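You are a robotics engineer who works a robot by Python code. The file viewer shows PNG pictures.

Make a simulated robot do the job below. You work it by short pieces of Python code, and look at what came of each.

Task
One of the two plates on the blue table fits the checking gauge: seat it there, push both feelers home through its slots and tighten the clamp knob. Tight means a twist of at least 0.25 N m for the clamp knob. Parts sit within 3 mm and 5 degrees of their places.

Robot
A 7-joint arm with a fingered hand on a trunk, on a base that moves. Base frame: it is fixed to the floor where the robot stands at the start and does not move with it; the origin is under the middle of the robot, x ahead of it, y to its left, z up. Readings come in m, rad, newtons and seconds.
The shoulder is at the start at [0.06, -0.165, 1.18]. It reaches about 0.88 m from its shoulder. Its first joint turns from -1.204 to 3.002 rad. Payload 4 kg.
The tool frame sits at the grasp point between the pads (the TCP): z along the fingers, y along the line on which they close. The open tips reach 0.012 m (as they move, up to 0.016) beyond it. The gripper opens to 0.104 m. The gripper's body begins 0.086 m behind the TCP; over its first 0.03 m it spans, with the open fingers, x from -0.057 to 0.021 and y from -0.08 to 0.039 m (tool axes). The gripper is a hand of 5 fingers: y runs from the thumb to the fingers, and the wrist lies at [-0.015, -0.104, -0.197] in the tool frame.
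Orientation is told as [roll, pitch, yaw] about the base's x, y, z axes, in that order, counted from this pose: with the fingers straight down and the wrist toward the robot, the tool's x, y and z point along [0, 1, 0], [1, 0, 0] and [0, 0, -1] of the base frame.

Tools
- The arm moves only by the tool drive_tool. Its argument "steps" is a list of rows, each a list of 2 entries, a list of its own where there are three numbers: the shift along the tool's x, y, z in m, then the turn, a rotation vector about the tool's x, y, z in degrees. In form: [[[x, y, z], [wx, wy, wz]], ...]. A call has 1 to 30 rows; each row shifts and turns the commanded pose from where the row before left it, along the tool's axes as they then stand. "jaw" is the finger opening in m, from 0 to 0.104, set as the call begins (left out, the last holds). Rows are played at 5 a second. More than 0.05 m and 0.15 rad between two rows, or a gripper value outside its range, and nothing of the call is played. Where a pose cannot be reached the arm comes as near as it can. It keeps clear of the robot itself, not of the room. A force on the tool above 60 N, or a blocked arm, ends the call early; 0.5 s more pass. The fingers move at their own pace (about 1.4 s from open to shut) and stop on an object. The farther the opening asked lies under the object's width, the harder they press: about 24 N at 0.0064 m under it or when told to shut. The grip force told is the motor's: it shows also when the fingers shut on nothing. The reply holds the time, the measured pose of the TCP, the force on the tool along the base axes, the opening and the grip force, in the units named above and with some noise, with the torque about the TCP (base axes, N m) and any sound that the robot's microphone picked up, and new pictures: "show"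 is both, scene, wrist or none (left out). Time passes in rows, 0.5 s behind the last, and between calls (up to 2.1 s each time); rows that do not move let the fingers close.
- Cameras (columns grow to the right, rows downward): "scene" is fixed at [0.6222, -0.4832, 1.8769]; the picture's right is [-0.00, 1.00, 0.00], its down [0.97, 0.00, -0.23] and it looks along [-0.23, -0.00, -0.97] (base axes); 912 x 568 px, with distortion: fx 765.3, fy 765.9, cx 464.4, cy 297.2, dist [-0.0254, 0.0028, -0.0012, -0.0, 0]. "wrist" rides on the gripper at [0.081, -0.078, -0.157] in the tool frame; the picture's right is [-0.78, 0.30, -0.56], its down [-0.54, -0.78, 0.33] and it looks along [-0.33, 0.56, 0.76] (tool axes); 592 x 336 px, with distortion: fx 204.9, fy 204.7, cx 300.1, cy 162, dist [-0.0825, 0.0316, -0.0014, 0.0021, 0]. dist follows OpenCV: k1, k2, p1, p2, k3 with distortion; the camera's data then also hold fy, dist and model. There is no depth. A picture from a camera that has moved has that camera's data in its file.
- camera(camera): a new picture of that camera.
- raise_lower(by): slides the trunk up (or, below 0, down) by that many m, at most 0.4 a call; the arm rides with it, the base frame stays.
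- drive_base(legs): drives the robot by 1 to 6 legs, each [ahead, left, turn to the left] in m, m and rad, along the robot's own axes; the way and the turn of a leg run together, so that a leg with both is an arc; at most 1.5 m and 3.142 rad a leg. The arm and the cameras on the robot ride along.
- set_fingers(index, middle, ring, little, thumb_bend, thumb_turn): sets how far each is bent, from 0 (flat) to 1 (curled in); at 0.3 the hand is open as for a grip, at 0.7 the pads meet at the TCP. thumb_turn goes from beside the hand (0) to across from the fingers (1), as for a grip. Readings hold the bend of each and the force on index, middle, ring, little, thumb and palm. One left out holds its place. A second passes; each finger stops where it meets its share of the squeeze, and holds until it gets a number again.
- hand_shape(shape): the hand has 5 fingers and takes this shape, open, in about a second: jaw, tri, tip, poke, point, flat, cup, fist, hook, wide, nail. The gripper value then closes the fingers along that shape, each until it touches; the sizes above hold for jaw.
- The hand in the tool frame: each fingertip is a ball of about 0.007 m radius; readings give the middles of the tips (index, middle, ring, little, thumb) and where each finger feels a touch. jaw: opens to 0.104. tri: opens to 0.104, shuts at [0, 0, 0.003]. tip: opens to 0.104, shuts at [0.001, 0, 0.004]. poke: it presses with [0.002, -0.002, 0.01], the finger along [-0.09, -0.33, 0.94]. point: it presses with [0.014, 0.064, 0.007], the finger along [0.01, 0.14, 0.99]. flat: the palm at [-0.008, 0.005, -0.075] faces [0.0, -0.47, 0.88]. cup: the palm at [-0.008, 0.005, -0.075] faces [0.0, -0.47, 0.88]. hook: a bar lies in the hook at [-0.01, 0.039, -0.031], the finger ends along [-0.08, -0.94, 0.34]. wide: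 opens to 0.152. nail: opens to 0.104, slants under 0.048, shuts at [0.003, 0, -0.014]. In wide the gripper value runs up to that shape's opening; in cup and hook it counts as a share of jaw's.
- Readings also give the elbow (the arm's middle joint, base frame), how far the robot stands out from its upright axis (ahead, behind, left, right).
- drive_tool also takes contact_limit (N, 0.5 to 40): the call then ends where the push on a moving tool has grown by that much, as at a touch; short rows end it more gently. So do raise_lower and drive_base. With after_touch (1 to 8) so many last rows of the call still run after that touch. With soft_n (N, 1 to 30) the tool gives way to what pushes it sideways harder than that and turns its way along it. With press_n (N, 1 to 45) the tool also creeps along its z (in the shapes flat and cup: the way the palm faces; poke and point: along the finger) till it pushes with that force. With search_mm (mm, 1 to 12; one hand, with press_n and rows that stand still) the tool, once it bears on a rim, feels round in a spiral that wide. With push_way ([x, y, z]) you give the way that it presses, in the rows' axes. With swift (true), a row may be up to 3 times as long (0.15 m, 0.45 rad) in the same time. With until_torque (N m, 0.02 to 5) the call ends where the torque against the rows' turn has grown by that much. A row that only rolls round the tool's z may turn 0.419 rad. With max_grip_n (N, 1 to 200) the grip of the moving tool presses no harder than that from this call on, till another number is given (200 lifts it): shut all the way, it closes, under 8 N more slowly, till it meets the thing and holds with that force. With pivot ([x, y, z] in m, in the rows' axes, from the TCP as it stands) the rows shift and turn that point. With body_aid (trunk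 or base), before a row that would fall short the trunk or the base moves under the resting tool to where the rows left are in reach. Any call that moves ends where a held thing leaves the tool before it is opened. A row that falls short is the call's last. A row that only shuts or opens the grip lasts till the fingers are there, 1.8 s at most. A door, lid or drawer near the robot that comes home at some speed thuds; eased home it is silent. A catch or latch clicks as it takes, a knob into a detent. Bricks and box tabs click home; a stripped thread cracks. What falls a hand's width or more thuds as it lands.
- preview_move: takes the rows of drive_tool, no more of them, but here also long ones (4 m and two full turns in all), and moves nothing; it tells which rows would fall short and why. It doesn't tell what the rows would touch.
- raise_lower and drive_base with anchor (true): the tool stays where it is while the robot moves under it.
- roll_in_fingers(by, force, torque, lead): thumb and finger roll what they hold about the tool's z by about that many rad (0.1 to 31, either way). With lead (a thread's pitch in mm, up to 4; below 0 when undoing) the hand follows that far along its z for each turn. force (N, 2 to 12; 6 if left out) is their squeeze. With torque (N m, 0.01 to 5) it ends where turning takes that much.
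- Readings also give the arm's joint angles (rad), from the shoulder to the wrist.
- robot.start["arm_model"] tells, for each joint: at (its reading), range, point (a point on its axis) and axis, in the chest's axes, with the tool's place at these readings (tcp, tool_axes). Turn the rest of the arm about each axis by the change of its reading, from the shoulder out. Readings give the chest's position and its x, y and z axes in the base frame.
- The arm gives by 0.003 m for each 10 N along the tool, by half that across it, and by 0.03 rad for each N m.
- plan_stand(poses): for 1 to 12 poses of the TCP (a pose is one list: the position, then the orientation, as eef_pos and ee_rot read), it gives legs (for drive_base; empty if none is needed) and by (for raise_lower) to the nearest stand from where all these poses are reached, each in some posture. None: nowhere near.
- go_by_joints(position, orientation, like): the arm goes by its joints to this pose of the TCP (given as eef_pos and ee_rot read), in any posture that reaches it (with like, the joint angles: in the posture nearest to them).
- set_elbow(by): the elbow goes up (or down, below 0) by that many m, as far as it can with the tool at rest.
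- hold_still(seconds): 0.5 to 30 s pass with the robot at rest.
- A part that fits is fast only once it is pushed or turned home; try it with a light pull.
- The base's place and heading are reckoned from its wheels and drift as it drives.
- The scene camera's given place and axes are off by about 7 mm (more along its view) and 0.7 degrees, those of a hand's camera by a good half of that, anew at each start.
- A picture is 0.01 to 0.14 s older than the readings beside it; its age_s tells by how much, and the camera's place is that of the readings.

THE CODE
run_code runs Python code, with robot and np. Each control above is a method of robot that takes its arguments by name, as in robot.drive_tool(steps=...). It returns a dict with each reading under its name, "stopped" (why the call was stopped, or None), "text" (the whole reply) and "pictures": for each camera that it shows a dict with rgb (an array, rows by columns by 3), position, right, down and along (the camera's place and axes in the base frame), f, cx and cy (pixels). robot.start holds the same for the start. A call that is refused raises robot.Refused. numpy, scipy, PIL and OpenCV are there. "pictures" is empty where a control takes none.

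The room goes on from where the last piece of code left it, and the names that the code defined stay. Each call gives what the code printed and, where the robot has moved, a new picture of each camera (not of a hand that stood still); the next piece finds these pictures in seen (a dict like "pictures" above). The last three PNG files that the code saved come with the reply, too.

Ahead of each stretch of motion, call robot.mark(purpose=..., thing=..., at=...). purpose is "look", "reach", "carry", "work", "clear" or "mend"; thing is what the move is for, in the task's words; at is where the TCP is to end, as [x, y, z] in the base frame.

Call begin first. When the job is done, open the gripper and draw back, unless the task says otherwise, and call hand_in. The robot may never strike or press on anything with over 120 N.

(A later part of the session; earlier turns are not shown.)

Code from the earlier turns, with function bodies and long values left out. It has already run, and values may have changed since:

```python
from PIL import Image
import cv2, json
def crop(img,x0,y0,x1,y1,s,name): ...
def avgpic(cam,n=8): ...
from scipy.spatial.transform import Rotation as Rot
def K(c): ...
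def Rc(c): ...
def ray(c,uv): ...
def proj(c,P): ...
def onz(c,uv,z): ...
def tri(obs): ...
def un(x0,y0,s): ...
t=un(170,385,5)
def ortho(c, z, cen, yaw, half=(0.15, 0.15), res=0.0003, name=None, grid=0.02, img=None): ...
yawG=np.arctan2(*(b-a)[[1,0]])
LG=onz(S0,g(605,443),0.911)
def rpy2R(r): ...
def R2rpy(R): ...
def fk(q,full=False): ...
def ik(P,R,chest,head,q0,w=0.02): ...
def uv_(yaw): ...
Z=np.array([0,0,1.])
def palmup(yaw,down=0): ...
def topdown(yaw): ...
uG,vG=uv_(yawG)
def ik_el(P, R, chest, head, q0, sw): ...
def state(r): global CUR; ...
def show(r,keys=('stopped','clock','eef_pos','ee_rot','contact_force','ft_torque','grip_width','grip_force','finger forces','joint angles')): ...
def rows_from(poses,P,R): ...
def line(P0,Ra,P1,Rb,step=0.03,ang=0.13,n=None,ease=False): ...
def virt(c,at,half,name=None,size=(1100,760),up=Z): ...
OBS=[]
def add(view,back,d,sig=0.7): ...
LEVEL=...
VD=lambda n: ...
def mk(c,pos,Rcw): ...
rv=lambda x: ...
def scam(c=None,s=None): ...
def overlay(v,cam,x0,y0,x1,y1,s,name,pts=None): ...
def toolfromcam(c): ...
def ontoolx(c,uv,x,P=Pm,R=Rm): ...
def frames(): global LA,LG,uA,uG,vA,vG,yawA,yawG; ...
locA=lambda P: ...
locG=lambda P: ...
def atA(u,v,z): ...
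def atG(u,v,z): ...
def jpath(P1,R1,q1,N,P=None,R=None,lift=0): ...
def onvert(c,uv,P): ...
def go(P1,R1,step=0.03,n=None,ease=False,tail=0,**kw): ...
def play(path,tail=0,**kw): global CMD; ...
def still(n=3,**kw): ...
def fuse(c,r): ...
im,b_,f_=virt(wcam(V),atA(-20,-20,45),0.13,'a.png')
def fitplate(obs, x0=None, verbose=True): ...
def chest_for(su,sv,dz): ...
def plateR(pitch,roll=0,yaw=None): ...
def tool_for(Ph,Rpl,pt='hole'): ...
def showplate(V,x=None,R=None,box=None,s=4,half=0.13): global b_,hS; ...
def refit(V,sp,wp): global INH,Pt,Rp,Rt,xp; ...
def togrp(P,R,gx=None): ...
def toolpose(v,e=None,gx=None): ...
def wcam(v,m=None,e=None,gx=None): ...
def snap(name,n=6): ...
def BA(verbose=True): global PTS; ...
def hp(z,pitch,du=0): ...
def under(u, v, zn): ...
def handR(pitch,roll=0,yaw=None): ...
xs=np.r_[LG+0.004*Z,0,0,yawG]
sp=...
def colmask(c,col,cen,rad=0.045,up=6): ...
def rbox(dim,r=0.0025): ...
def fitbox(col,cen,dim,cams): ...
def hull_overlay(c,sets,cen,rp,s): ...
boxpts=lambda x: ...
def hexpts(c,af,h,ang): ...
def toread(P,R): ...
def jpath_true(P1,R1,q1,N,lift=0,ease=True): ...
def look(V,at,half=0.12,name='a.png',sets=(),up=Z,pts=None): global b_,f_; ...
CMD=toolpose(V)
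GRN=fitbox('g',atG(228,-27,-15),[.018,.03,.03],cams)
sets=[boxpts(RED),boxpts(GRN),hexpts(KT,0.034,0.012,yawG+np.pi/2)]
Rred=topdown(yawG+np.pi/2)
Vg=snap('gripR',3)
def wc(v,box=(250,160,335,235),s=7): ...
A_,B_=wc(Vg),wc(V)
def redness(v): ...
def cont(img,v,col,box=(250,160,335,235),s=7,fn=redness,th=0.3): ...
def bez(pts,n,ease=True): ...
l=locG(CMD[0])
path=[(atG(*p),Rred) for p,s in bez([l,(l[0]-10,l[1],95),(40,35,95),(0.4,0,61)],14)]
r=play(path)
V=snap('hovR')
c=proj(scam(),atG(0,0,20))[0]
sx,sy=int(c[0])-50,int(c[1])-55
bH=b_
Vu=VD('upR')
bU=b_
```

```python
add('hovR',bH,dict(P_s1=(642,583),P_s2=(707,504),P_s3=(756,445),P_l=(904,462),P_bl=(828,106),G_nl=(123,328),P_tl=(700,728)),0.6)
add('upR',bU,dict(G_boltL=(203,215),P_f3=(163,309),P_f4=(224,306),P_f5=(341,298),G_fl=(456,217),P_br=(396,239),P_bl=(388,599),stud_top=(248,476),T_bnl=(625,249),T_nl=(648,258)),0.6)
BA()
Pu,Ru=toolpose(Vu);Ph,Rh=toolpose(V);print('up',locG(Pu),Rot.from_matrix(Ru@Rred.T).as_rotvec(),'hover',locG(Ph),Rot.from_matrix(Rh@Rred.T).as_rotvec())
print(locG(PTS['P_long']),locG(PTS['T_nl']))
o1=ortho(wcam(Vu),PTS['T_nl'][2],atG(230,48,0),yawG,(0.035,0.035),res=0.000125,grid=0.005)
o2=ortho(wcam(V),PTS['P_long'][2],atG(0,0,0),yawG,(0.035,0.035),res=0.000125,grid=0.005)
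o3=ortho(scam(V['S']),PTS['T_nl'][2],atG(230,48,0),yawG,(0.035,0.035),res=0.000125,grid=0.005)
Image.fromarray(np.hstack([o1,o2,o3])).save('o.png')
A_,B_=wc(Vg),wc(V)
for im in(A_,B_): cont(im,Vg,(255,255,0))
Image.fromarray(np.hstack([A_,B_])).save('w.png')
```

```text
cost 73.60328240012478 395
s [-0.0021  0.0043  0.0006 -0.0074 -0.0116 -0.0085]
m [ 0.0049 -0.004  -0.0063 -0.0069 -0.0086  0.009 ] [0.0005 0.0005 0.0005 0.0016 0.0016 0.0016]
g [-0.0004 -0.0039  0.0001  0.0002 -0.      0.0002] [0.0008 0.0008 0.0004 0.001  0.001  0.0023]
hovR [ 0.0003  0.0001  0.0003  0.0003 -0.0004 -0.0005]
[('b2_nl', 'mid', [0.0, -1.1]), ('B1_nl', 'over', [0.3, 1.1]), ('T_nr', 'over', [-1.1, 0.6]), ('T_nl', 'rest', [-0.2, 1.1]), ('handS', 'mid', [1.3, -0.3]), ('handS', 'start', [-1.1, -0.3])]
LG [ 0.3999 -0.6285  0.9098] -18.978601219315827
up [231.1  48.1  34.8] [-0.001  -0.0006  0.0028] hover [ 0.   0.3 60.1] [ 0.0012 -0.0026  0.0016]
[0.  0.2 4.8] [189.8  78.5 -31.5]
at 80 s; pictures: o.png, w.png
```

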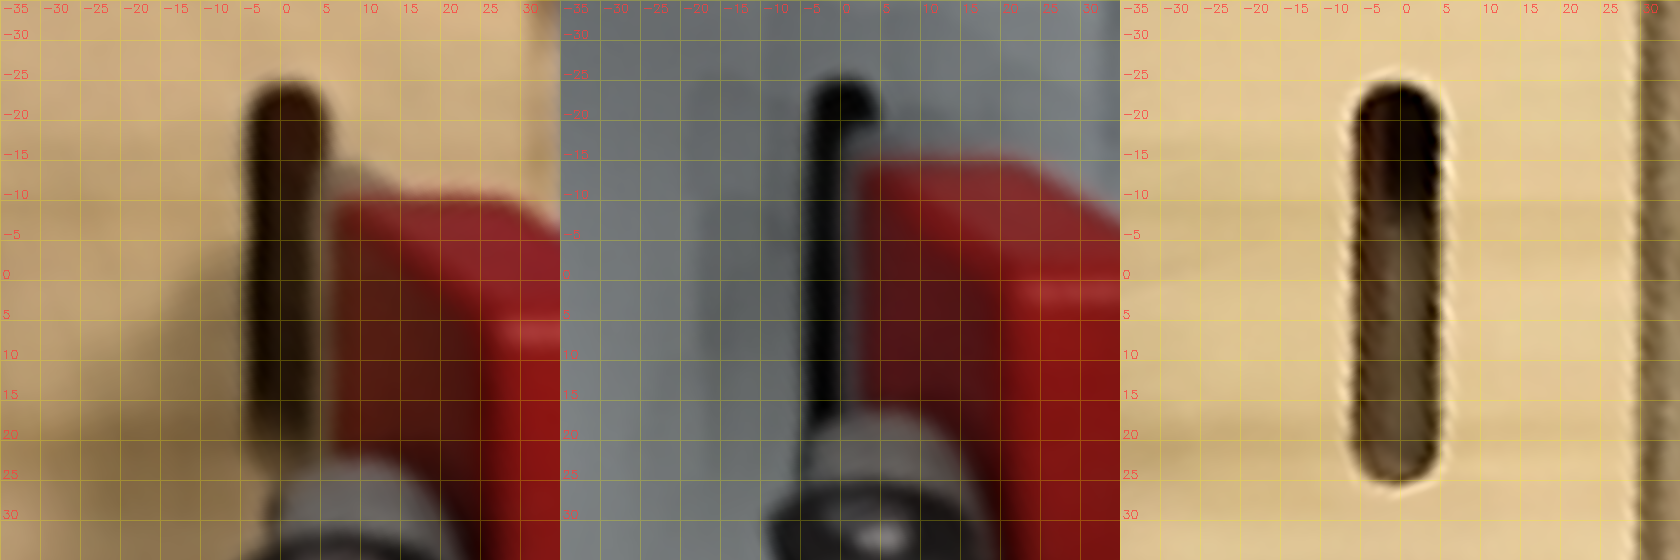

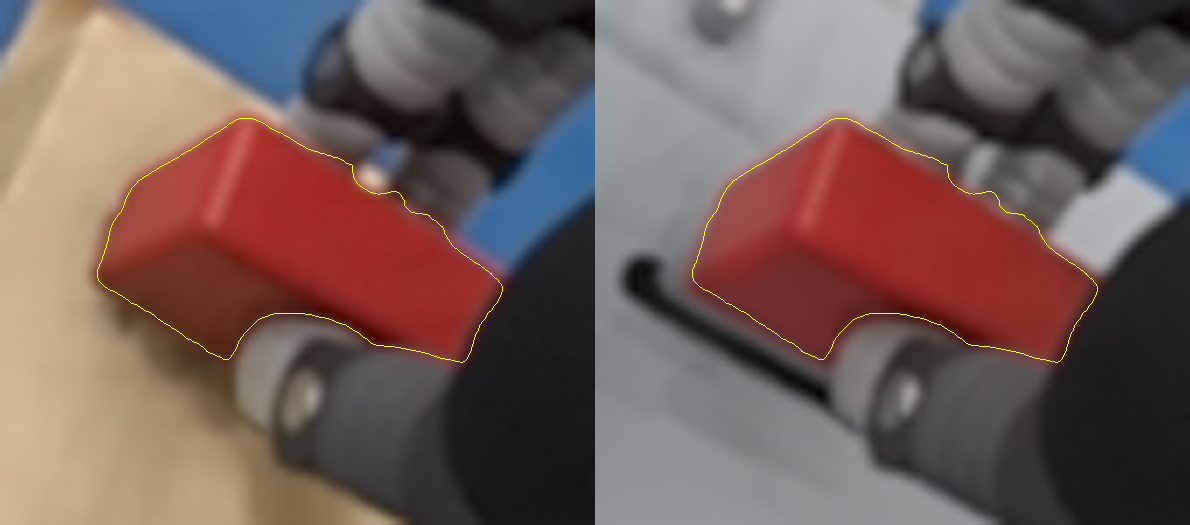

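```python
CMD=(Ph,Rh)
path=[(atG(0.4,0.6,z),Rred) for z in(59,57,54,51,48,45,42,39,36,33.5,31.5,30,28.5,27)]
robot.mark(purpose='work',thing='the red feeler',at=atG(0,0,31).tolist())
r=play(path,contact_limit=7);print(r['text'])
V=snap('inR');print(locG(toolpose(V)[0]))
look(V,atG(-5,0,10),0.085)
```

```text
err [-0.9  2.6 22.7] [-0.0006  0.0013  0.0011]
clock: 81.8
eef_pos: [0.3996, -0.6255, 0.9595]
ee_rot: [0.001, 0.001, 1.24]
contact_force: [-0.9, -0.3, -1.9]
ft_torque: [-0.02, -0.01, 0.02]
grip_width: 0.0144
grip_force: 24.0
shape: tri
bend: [0.66, 0.67, 1.0, 1.0, 0.63, 1.0]
finger forces: [14.0, 9.1, 0.1, 0.1, 23.3, 0.0]
fingertips: [[0.0065, 0.0131, 0.0025], [-0.01, 0.0117, 0.0039], [-0.0249, -0.0042, -0.0656], [-0.0372, -0.0059, -0.071], [0.0004, -0.0162, 0.0032]]
touch: [[0.0058, 0.0097, 0.0028], [-0.0105, 0.0078, 0.0023], -, -, [0.0004, -0.0121, 0.0034]]
joint angles: [0.024, 0.81, 0.236, 1.929, 1.454, -1.676, -0.97]
elbow: [0.0849, -0.7435, 1.0327]
joints allow a turn about the tool's z of: [2.793, -2.618]
trunk travel left (down, up): [-0.76, 0.15]
robot x, y, heading: [-0.0018, -0.322, 0.0]
stands out: [0.468, 0.24, 0.24, 0.488]
chest position: [0.0016, -0.3312, 1.2651]
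chest axes: [[1.0, -0.0016, -0.0014], [0.0016, 1.0, 0.0036], [0.0014, -0.0036, 1.0]]
stopped in row 7: the force on the tool changed by as much as was asked; the commanded pose now lies on the row's line, as far along as the tool got
[ 0.2 -0.1 49.6]
at 82 s; pictures: scene, wrist, a.png
```

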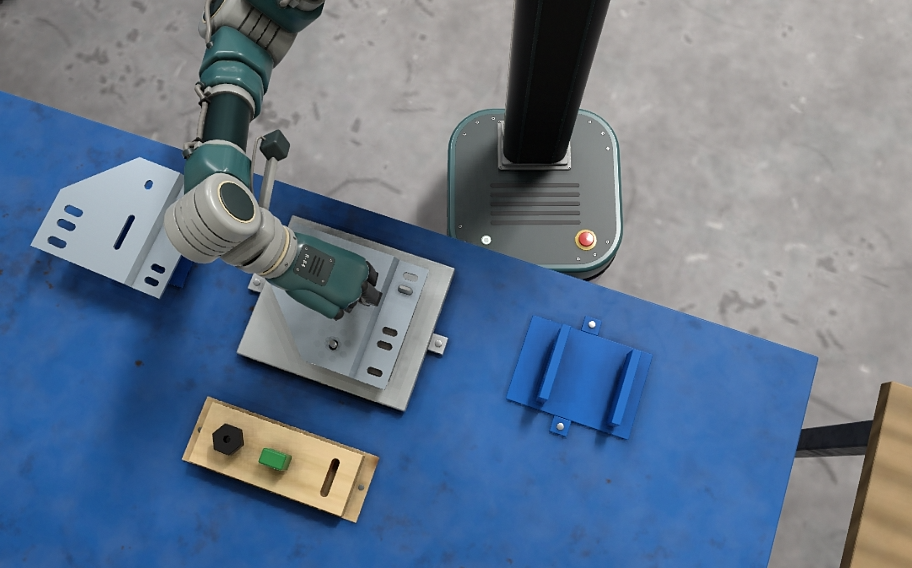

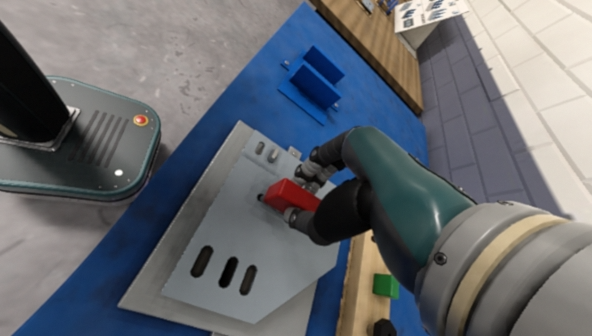

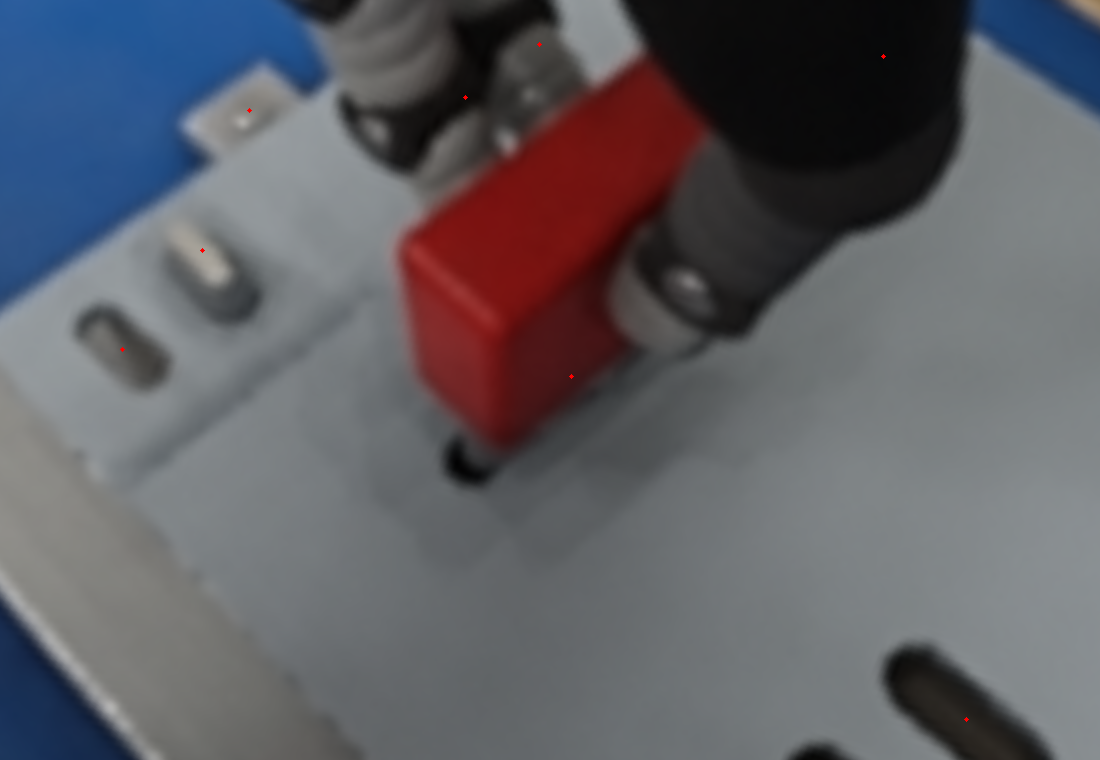

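```python
Vi=V;A_,B_=wc(VD('hovR'),(245,165,325,235),8),wc(V,(245,165,325,235),8)
for im in(A_,B_): cont(im,VD('hovR'),(255,255,0),(245,165,325,235),8)
Image.fromarray(np.hstack([A_,B_])).save('w.png')
gm=lambda o:np.clip((o/255.)**0.6*300,0,255).astype(np.uint8)
o2=ortho(wcam(VD('hovR')),PTS['P_long'][2],atG(0,0,0),yawG,(0.035,0.035),res=0.0001,grid=0.005,img=gm(VD('hovR')['W']['f32']))
o3=ortho(wcam(V),PTS['P_long'][2],atG(0,0,0),yawG,(0.035,0.035),res=0.0001,grid=0.005,img=gm(V['W']['f32']))
Image.fromarray(np.hstack([o2,o3])).save('o.png')
print(locG(wcam(V)['position']),locG(wcam(VD('hovR'))['position']),locG(wcam(Vu)['position']))
```

```text
[-85.4 -82.2 212.3] [-86.1 -82.  222.3] [145.2 -33.8 197.4]
at 82 s; pictures: w.png, o.png
```

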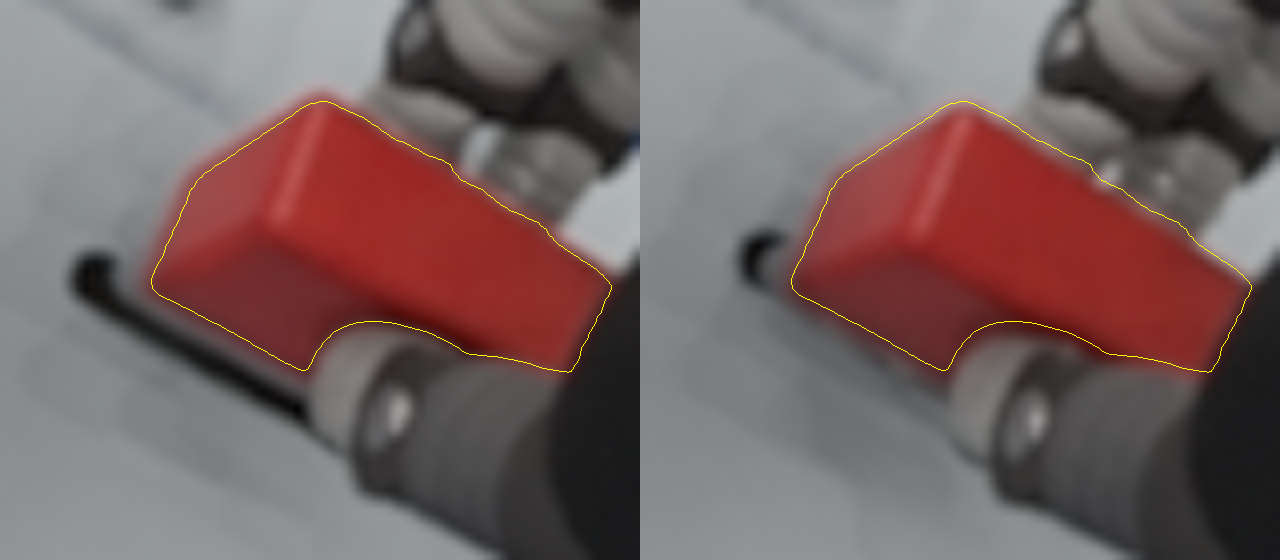

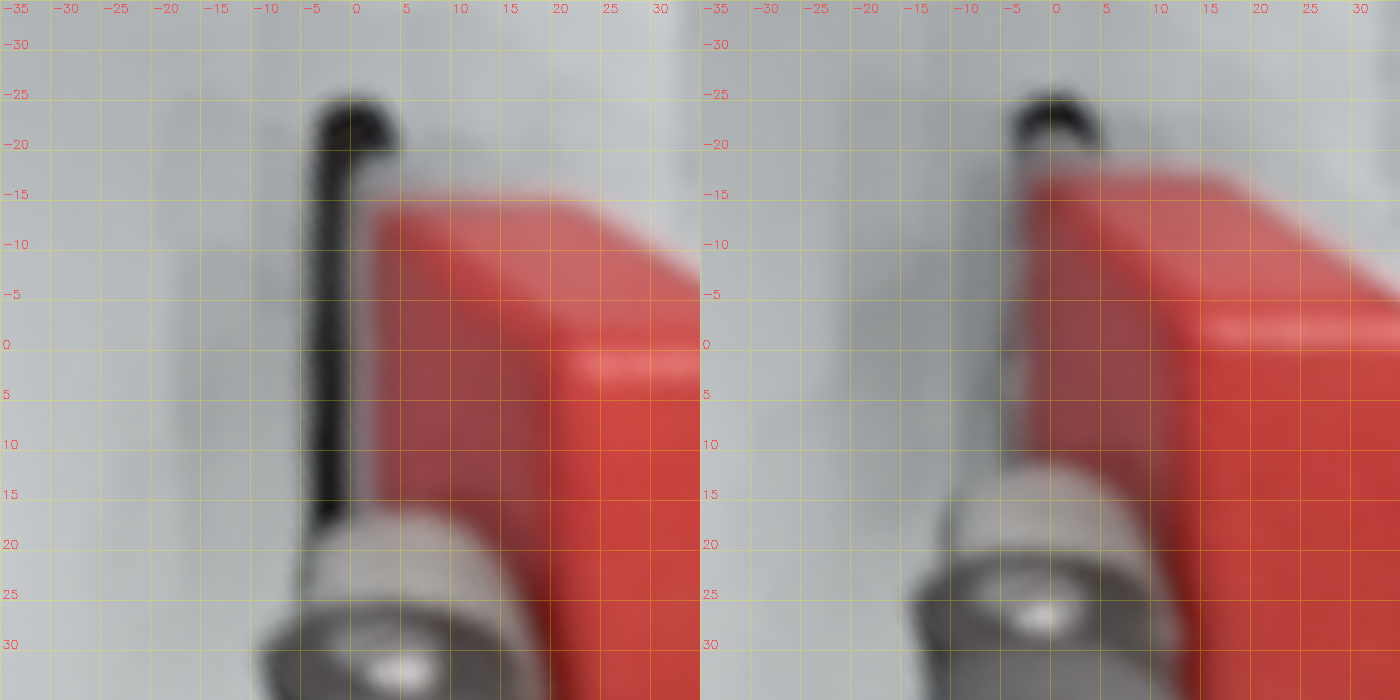

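```python
r=still(4,press_n=5);CMD=None;print(r['text'])
V=snap('pressR');P,R=toolpose(V);print(locG(P))
F=np.array(r['mean force']);T=np.array(r['ft_torque']);print('F uvz',F@uG,F@vG,F[2],'T uvz',T@uG,T@vG,T[2])
o3=ortho(wcam(V),PTS['P_long'][2],atG(0,0,0),yawG,(0.035,0.035),res=0.0001,grid=0.005,img=gm(V['W']['f32']),name='o.png')
```

```text
clock: 83.1
eef_pos: [0.4014, -0.625, 0.9498]
ee_rot: [-0.001, -0.001, 1.24]
contact_force: [-0.8, -0.1, -1.2]
mean force: [-0.14, 0.27, -1.08]
ft_torque: [0.0, -0.01, -0.01]
grip_width: 0.0137
grip_force: 24.4
shape: tri
bend: [0.66, 0.66, 1.0, 1.0, 0.63, 1.0]
finger forces: [12.7, 10.0, 0.0, 0.0, 22.4, 0.1]
fingertips: [[0.0086, 0.0128, 0.0031], [-0.0067, 0.0129, 0.0034], [-0.0249, -0.0042, -0.0656], [-0.0372, -0.0059, -0.071], [0.0004, -0.0162, 0.0026]]
touch: [[0.0084, 0.0086, 0.0028], [-0.0073, 0.009, 0.0029], -, -, [-0.0004, -0.0113, 0.0033]]
joint angles: [0.012, 0.801, 0.234, 1.922, 1.443, -1.662, -0.988]
elbow: [0.0788, -0.7409, 1.0322]
joints allow a turn about the tool's z of: [2.967, -2.618]
trunk travel left (down, up): [-0.76, 0.15]
robot x, y, heading: [-0.0018, -0.322, 0.0]
stands out: [0.468, 0.24, 0.24, 0.486]
chest position: [0.0016, -0.3311, 1.2652]
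chest axes: [[1.0, -0.0015, -0.0014], [0.0015, 1.0, 0.0035], [0.0014, -0.0035, 1.0]]
[ 0.7  0.5 41.2]
F uvz -0.22019766443082495 0.20979272766044543 -1.08 T uvz 0.0032521500025795005 -0.00945640102579846 -0.01
at 83 s; pictures: scene, wrist, o.png
```

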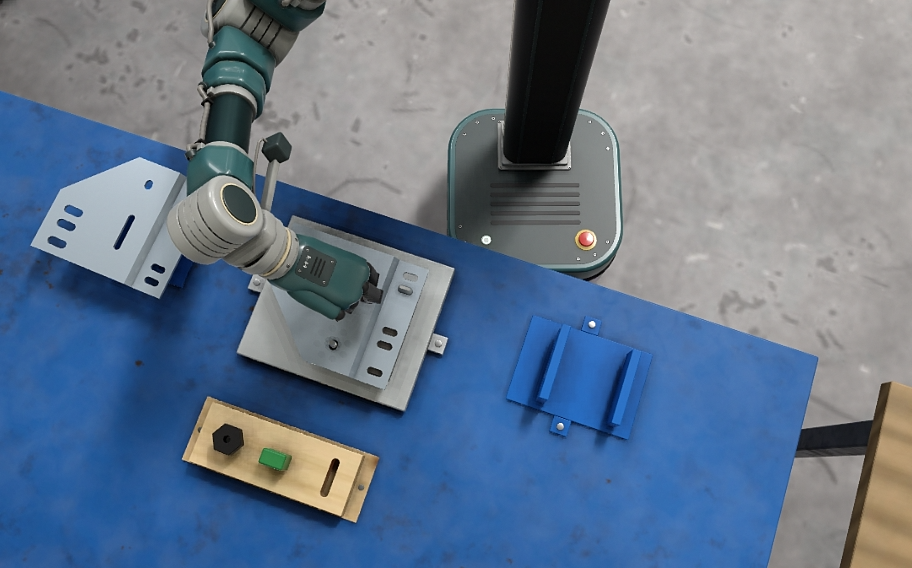

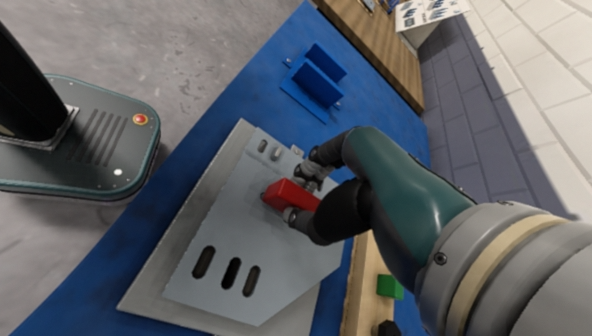

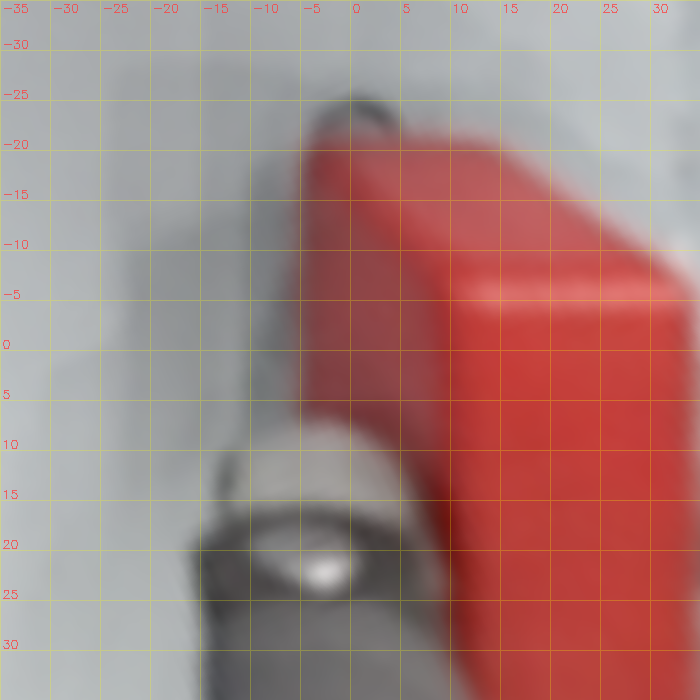

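```python
CMD=toolpose(V)
path=[(atG(0.3,0.5,z),Rred) for z in(39.5,37.5,35.5,33.8,32.4,31.2,30,29,28,27,26,25)]
r=play(path,contact_limit=9);print(r['text'])
V=snap('homeR');print(locG(toolpose(V)[0]))
o3=ortho(wcam(V),PTS['P_long'][2],atG(0,0,0),yawG,(0.035,0.035),res=0.0001,grid=0.005,img=gm(V['W']['f32']),name='o.png')
look(V,atG(-5,0,10),0.085)
```

```text
err [0.5 2.9 3.8] [ 0.0006 -0.0013 -0.0009]
clock: 86.2
eef_pos: [0.4009, -0.6252, 0.9386]
ee_rot: [-0.001, -0.001, 1.238]
contact_force: [-0.3, 0.8, 0.8]
ft_torque: [0.02, -0.04, -0.06]
grip_width: 0.0136
grip_force: 24.0
shape: tri
bend: [0.66, 0.66, 1.0, 1.0, 0.63, 1.0]
finger forces: [13.5, 10.3, 0.0, 0.0, 22.8, 0.1]
fingertips: [[0.0094, 0.0131, 0.003], [-0.0082, 0.0129, 0.0029], [-0.0249, -0.0042, -0.0656], [-0.0372, -0.0059, -0.071], [0.0004, -0.0162, 0.0026]]
touch: [[0.0091, 0.0092, 0.0034], [-0.0072, 0.0086, 0.0031], -, -, [-0.0002, -0.0113, 0.0032]]
joint angles: [-0.003, 0.791, 0.225, 1.909, 1.428, -1.644, -1.009]
elbow: [0.0743, -0.7353, 1.0296]
joints allow a turn about the tool's z of: [2.967, -2.618]
trunk travel left (down, up): [-0.76, 0.15]
robot x, y, heading: [-0.0018, -0.322, 0.0]
stands out: [0.467, 0.24, 0.24, 0.483]
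chest position: [0.0014, -0.3307, 1.2651]
chest axes: [[1.0, -0.0016, -0.0012], [0.0017, 1.0, 0.0032], [0.0012, -0.0032, 1.0]]
stopped in row 12: the force on the tool changed by as much as was asked; the commanded pose now lies on the row's line, as far along as the tool got
[ 1.3  0.  29.2]
at 86 s; pictures: scene, wrist, o.png, a.png
```

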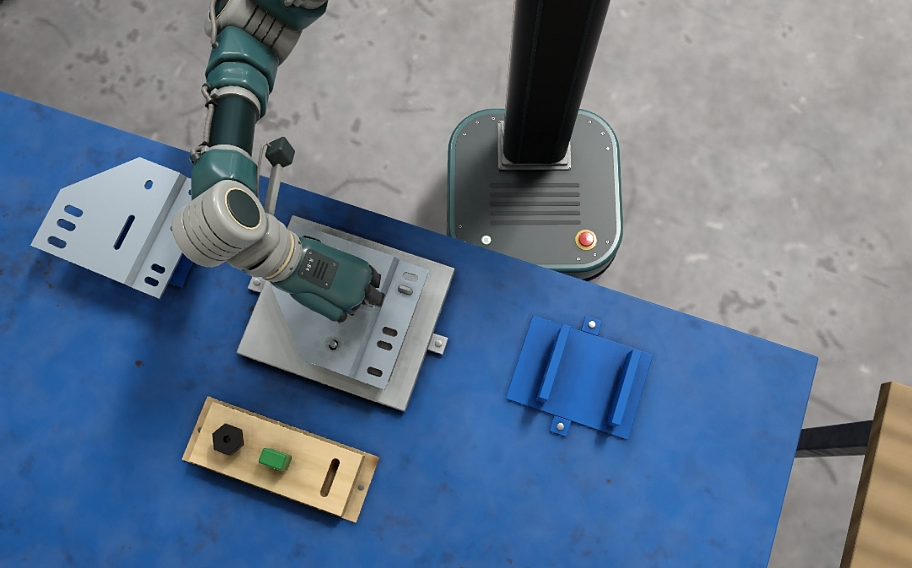

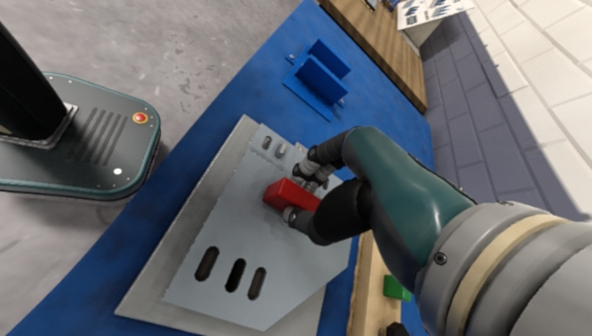

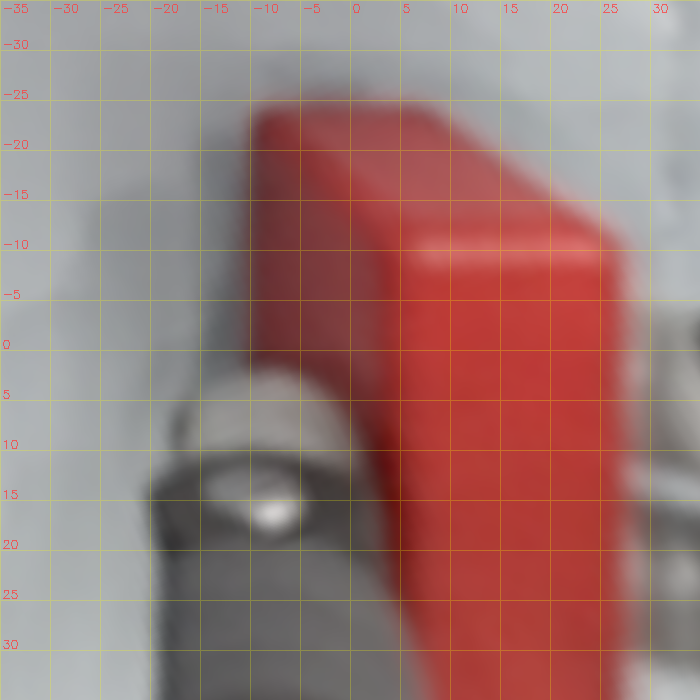

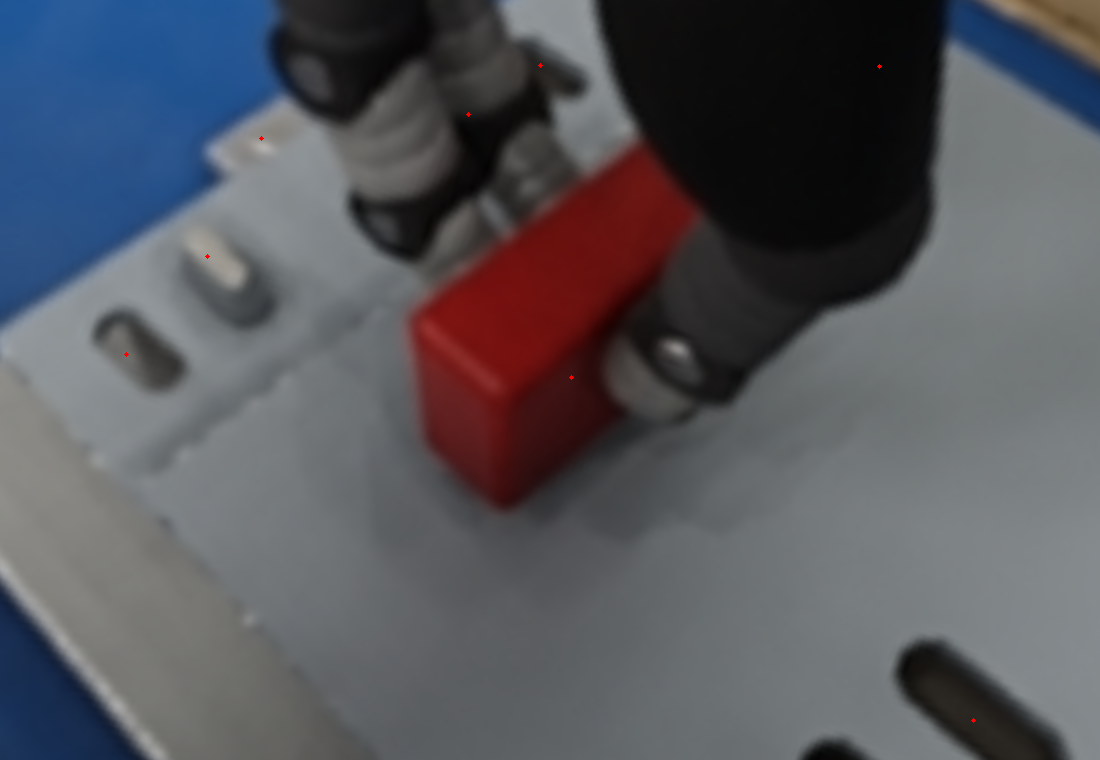

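```python
CMD=toolpose(V);l=locG(CMD[0])
robot.mark(purpose='clear',thing='the red feeler',at=atG(l[0],l[1],58).tolist())
r=play([(atG(l[0],l[1],l[2]+z),Rred) for z in(0,0,0,3,10,20,30)],jaw=0.04);show(r,('stopped','contact_force','grip_width'))
Rgr=topdown(yawG);l=locG(CMD[0])
path=[(atG(*p),topdown(yawG+np.pi/2*(1-min(1,s*1.05)))) for p,s in bez([l,(l[0]+30,l[1],85),(215,-22.3,95),(230.8,-22.3,30)],17)]
rows=rows_from(path,*CMD);print(max(np.linalg.norm(x[1]) for x in rows),robot.preview_move(steps=rows)['text'][:200])
robot.mark(purpose='reach',thing='the green feeler',at=atG(230.8,-22.3,-5).tolist())
r=play(path);show(r)
V=snap('preG');print(locG(toolpose(V)[0]))
look(V,atG(170,0,-10),0.17,sets=[boxpts(GRN),sets[2]])
```

```text
err [-0.5  5.8 -0.6] [ 0.0006 -0.0013  0.0011]
stopped None
contact_force [-0.3, 0.7, -0.1]
grip_width 0.0413
7.636169346631403 every row is in reach
fingertips at the last pose, as now bent (base frame): [[0.638, -0.721, 0.935], [0.633, -0.737, 0.935], [0.595, -0.741, 0.994], [0.591, -0.751, 1.002], [0.584, -0.711, 0.936]]
err [ 0.6  3.7 -0.4] [-0.0035 -0.0009 -0.0018]
stopped None
clock 92.6
eef_pos [0.6115, -0.721, 0.9394]
ee_rot [-0.003, -0.002, -0.333]
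contact_force [-0.3, 0.5, 0.6]
ft_torque [-0.01, 0.01, 0.01]
grip_width 0.0413
grip_force 0.0
finger forces [0.1, 0.0, 0.1, 0.0, 0.0, 0.1]
joint angles [0.473, 0.595, -0.026, 1.524, 0.391, -1.372, 0.302]
[231.3 -22.2  29.8]
at 93 s; pictures: scene, wrist, a.png
```

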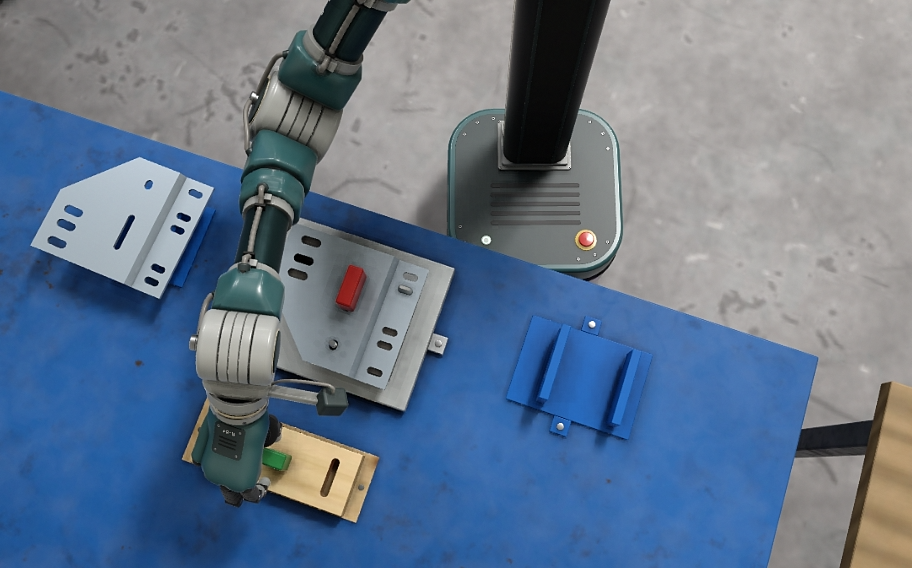

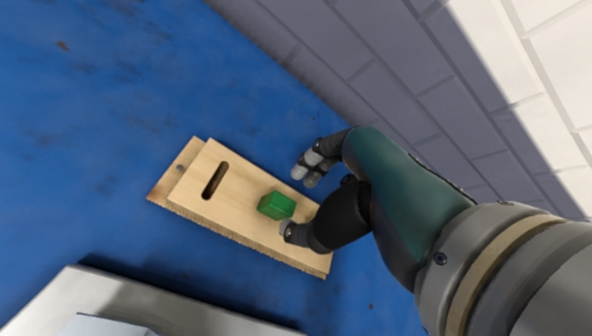

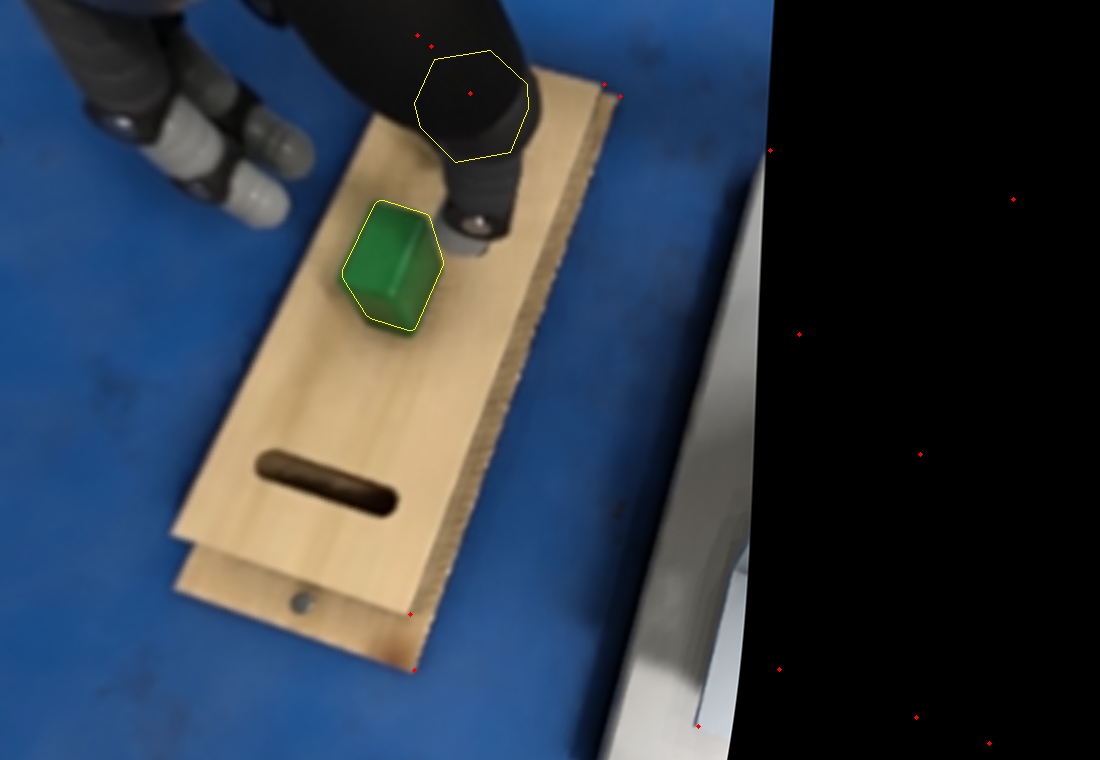

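```python
add('preG',b_,dict(T_nl=(409,615),T_bnl=(414,673),T_nr=(602,85),T_bnr=(619,96),P_br=(696,725),T_fl=(169,533),T_bfl=(173,587)),0.6)
add('S',t,dict(T_fl=(856,656),T_bfl=(931,690)),0.7);LEVEL['T'].append('T_fl');LEVEL['Tb'].append('T_bfl')
BA();CMD=toolpose(V);print(locG(CMD[0]));Rgr=topdown(yawG)
r=go(atG(230.8,-22.2,-5.5),Rgr,n=7,ease=True,contact_limit=4);show(r,('stopped','contact_force','eef_pos'))
if not r['stopped']:
    r=still(3,jaw=0.0);print(r['text'])
    Vg=snap('gripG',4)
    robot.mark(purpose='carry',thing='the green feeler',at=atG(-20.4,-77.9,30).tolist())
    r=go(CMD[0]+0.04*Z,CMD[1],n=7,ease=True,contact_limit=12);show(r);print(r.get('touch'),r['fingertips'])
    V=snap('upG');print(locG(toolpose(V)[0]))
    look(V,atG(190,10,-10),0.15)
    greenness=lambda v:(lambda a:(a[...,1]-np.maximum(a[...,0],a[...,2]))/a.sum(2))(v['W']['f32']+4)
    A_,B_=wc(Vg),wc(V)
    for im in(A_,B_): cont(im,Vg,(255,255,0),fn=greenness,th=0.1)
    Image.fromarray(np.hstack([A_,B_])).save('w.png')
```

```text
cost 75.8491301875034 409
s [-0.0022  0.0047  0.0014 -0.0077 -0.0121 -0.0078]
m [ 0.0049 -0.0041 -0.0063 -0.007  -0.009   0.0088] [0.0004 0.0005 0.0005 0.0016 0.0015 0.0015]
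g [-0.0002 -0.0041  0.0001  0.0001  0.     -0.0002] [0.0007 0.0008 0.0004 0.0009 0.0009 0.0022]
preG [-0.0003 -0.     -0.     -0.0001  0.0003 -0.0005]
[('b2_nl', 'mid', [0.0, -1.1]), ('B1_nl', 'over', [0.3, 1.1]), ('T_nr', 'over', [-1.1, 0.6]), ('T_nl', 'rest', [-0.2, 1.1]), ('B1_nl', 'slide2', [-1.1, 0.4]), ('handS', 'mid', [1.4, -0.3])]
LG [ 0.4002 -0.6287  0.9098] -18.95200016047031
[230.9 -22.5  29.8]
err [0.4 3.9 0.8] [-0.0009  0.0003 -0.0022]
stopped None
contact_force [-0.7, 0.4, -0.9]
eef_pos [0.6116, -0.7208, 0.9051]
clock: 97.5
eef_pos: [0.6116, -0.7208, 0.9047]
ee_rot: [-0.003, -0.002, -0.333]
contact_force: [0.6, 0.1, 0.9]
mean force: [0.36, -0.13, 0.22]
ft_torque: [-0.01, -0.01, -0.01]
grip_width: 0.0129
grip_force: 23.8
shape: tri
bend: [0.65, 0.66, 1.0, 1.0, 0.63, 1.0]
finger forces: [11.3, 11.4, 0.0, 0.1, 21.9, 0.1]
fingertips: [[0.0093, 0.013, 0.0041], [-0.0089, 0.013, 0.0045], [-0.0253, -0.0067, -0.0628], [-0.0355, -0.008, -0.0682], [0.001, -0.0164, 0.0036]]
touch: [[0.0086, 0.0085, 0.0045], [-0.0091, 0.0075, 0.0042], -, -, [0.0008, -0.0109, 0.0026]]
joint angles: [0.435, 0.574, -0.033, 1.475, 0.372, -1.288, 0.297]
elbow: [0.1964, -0.6776, 1.0165]
joints allow a turn about the tool's z of: [2.094, -1.745]
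trunk travel left (down, up): [-0.76, 0.15]
robot x, y, heading: [-0.0018, -0.322, 0.0]
stands out: [0.661, 0.24, 0.24, 0.458]
chest position: [0.0028, -0.3319, 1.265]
chest axes: [[1.0, -0.0015, -0.0025], [0.0015, 1.0, 0.0033], [0.0025, -0.0033, 1.0]]
err [-0.6  4.8 -0.2] [-0.0028  0.001  -0.0022]
stopped None
clock 99.7
eef_pos [0.6106, -0.7199, 0.9441]
ee_rot [-0.003, 0.0, -0.333]
contact_force [-0.4, 0.1, -1.0]
ft_torque [0.0, -0.01, 0.01]
grip_width 0.0123
grip_force 24.2
finger forces [10.7, 11.6, 0.0, 0.0, 22.4, 0.0]
joint angles [0.483, 0.597, -0.028, 1.527, 0.393, -1.388, 0.3]
[[0.0086, 0.0096, 0.0039], [-0.009, 0.0095, 0.0043], None, None, [-0.0002, -0.0108, 0.0028]] [[0.0093, 0.013, 0.0041], [-0.0089, 0.013, 0.0045], [-0.0248, -0.0043, -0.065], [-0.0372, -0.006, -0.0701], [-0.0005, -0.0156, 0.0029]]
[230.5 -21.2  34.9]
at 100 s; pictures: scene, wrist, a.png, w.png
```

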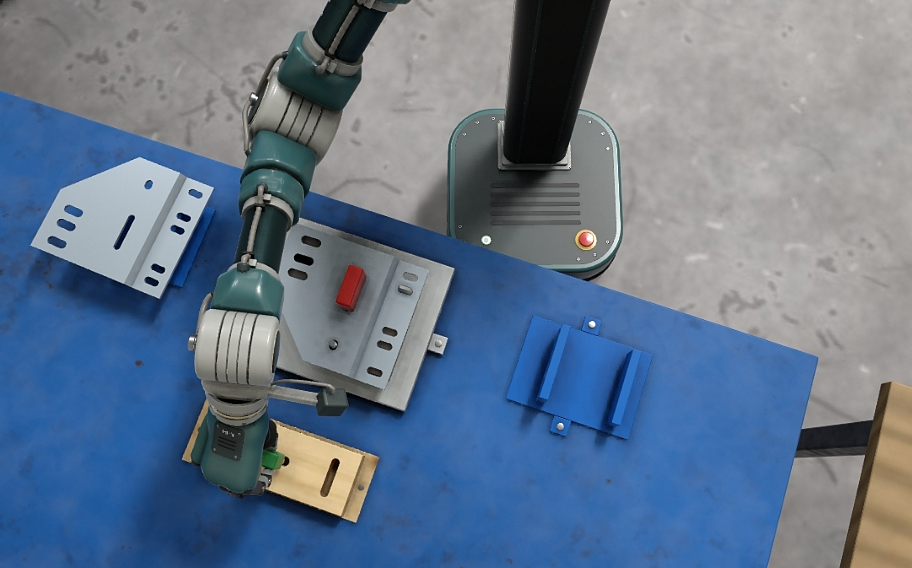

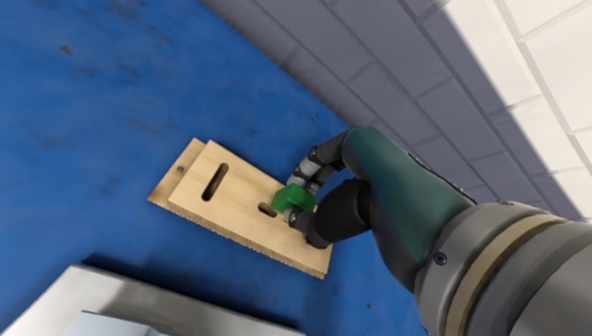

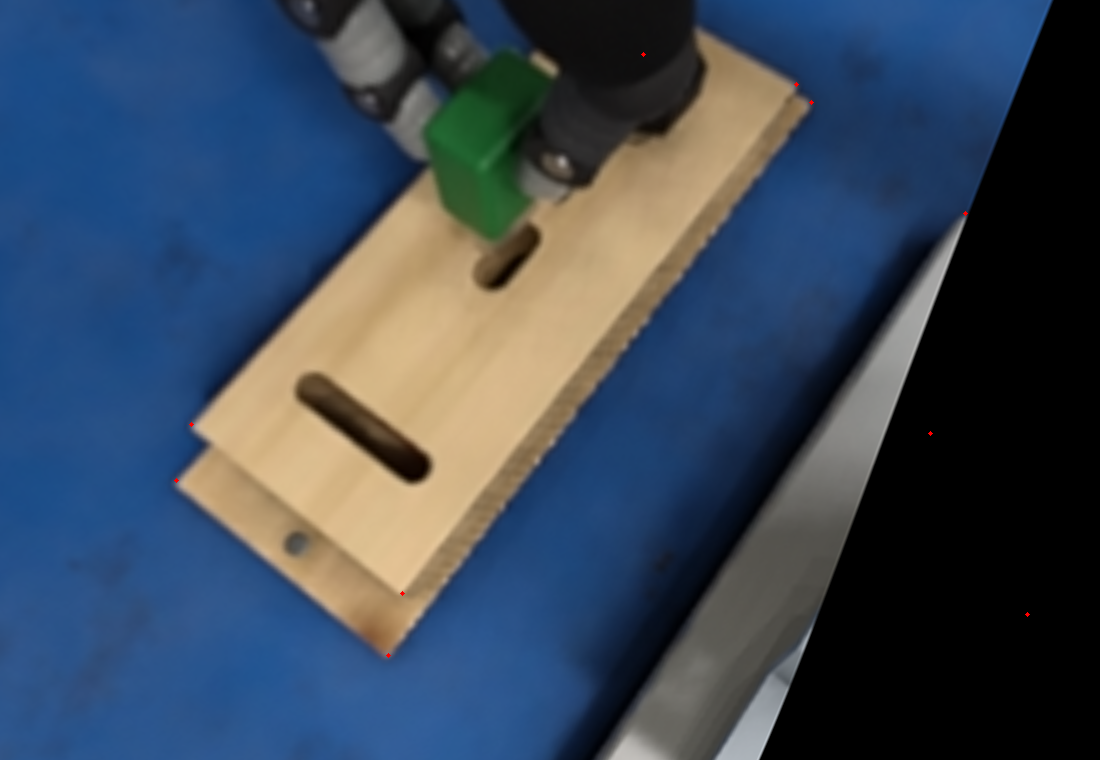

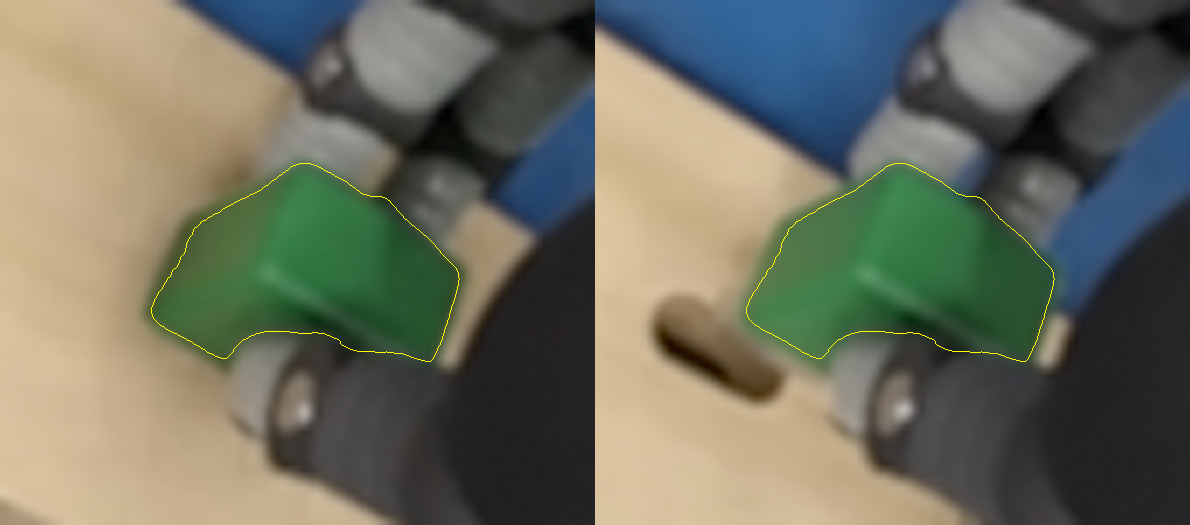

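```python
add('upG',b_,dict(T_nl=(402,595),T_bnl=(387,658),T_nr=(796,86),T_bnr=(811,103),T_fl=(191,427),T_bfl=(175,483)),0.6);Vu=V
l=locG(CMD[0])
path=[(atG(*p),Rgr) for p,s in bez([l,(l[0]-5,l[1],85),(20,-78,85),(-20.2,-77.9,57)],14)]
for p,_ in path: print(locG(p),end=' ')
print(robot.preview_move(steps=rows_from(path,*CMD))['text'][:200])
robot.mark(purpose='carry',thing='the green feeler',at=path[-1][0].tolist())
r=play(path);show(r)
V=snap('hovG');print(locG(toolpose(V)[0]))
look(V,atG(-20,-30,0),0.14)
```

```text
[229.9 -22.3  38.7] [226.2 -23.1  45.3] [217.6 -25.3  53. ] [202.2 -29.1  60.7] [179.8 -34.8  67.4] [151.1 -42.   72.4] [118.5 -50.1  75.2] [ 84.9 -58.1  75.7] [ 53.3 -65.4  74.2] [ 26.5 -71.   71.2] [  5.9 -74.9  67.2] [ -8.1 -77.   63. ] [-16.3 -77.8  59.3] [-20.2 -77.9  57. ] every row is in reach
fingertips at the last pose, as now bent (base frame): [[0.37, -0.687, 0.963], [0.364, -0.704, 0.963], [0.343, -0.713, 1.032], [0.337, -0.724, 1.037], [0.34, -0.686, 0.964]]
err [-1.7  4.2  0.8] [-0.0009  0.0003 -0.0022]
stopped None
clock 103.5
eef_pos [0.3541, -0.6917, 0.9676]
ee_rot [-0.001, 0.0, -0.333]
contact_force [0.1, 0.3, -0.8]
ft_torque [-0.01, 0.01, 0.02]
grip_width 0.0123
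grip_force 24.1
finger forces [10.8, 11.7, 0.0, 0.0, 22.4, 0.1]
joint angles [-0.325, 0.543, 0.555, 2.398, 0.553, -1.597, 0.335]
[-21.2 -78.3  58.7]
at 104 s; pictures: scene, wrist, a.png
```

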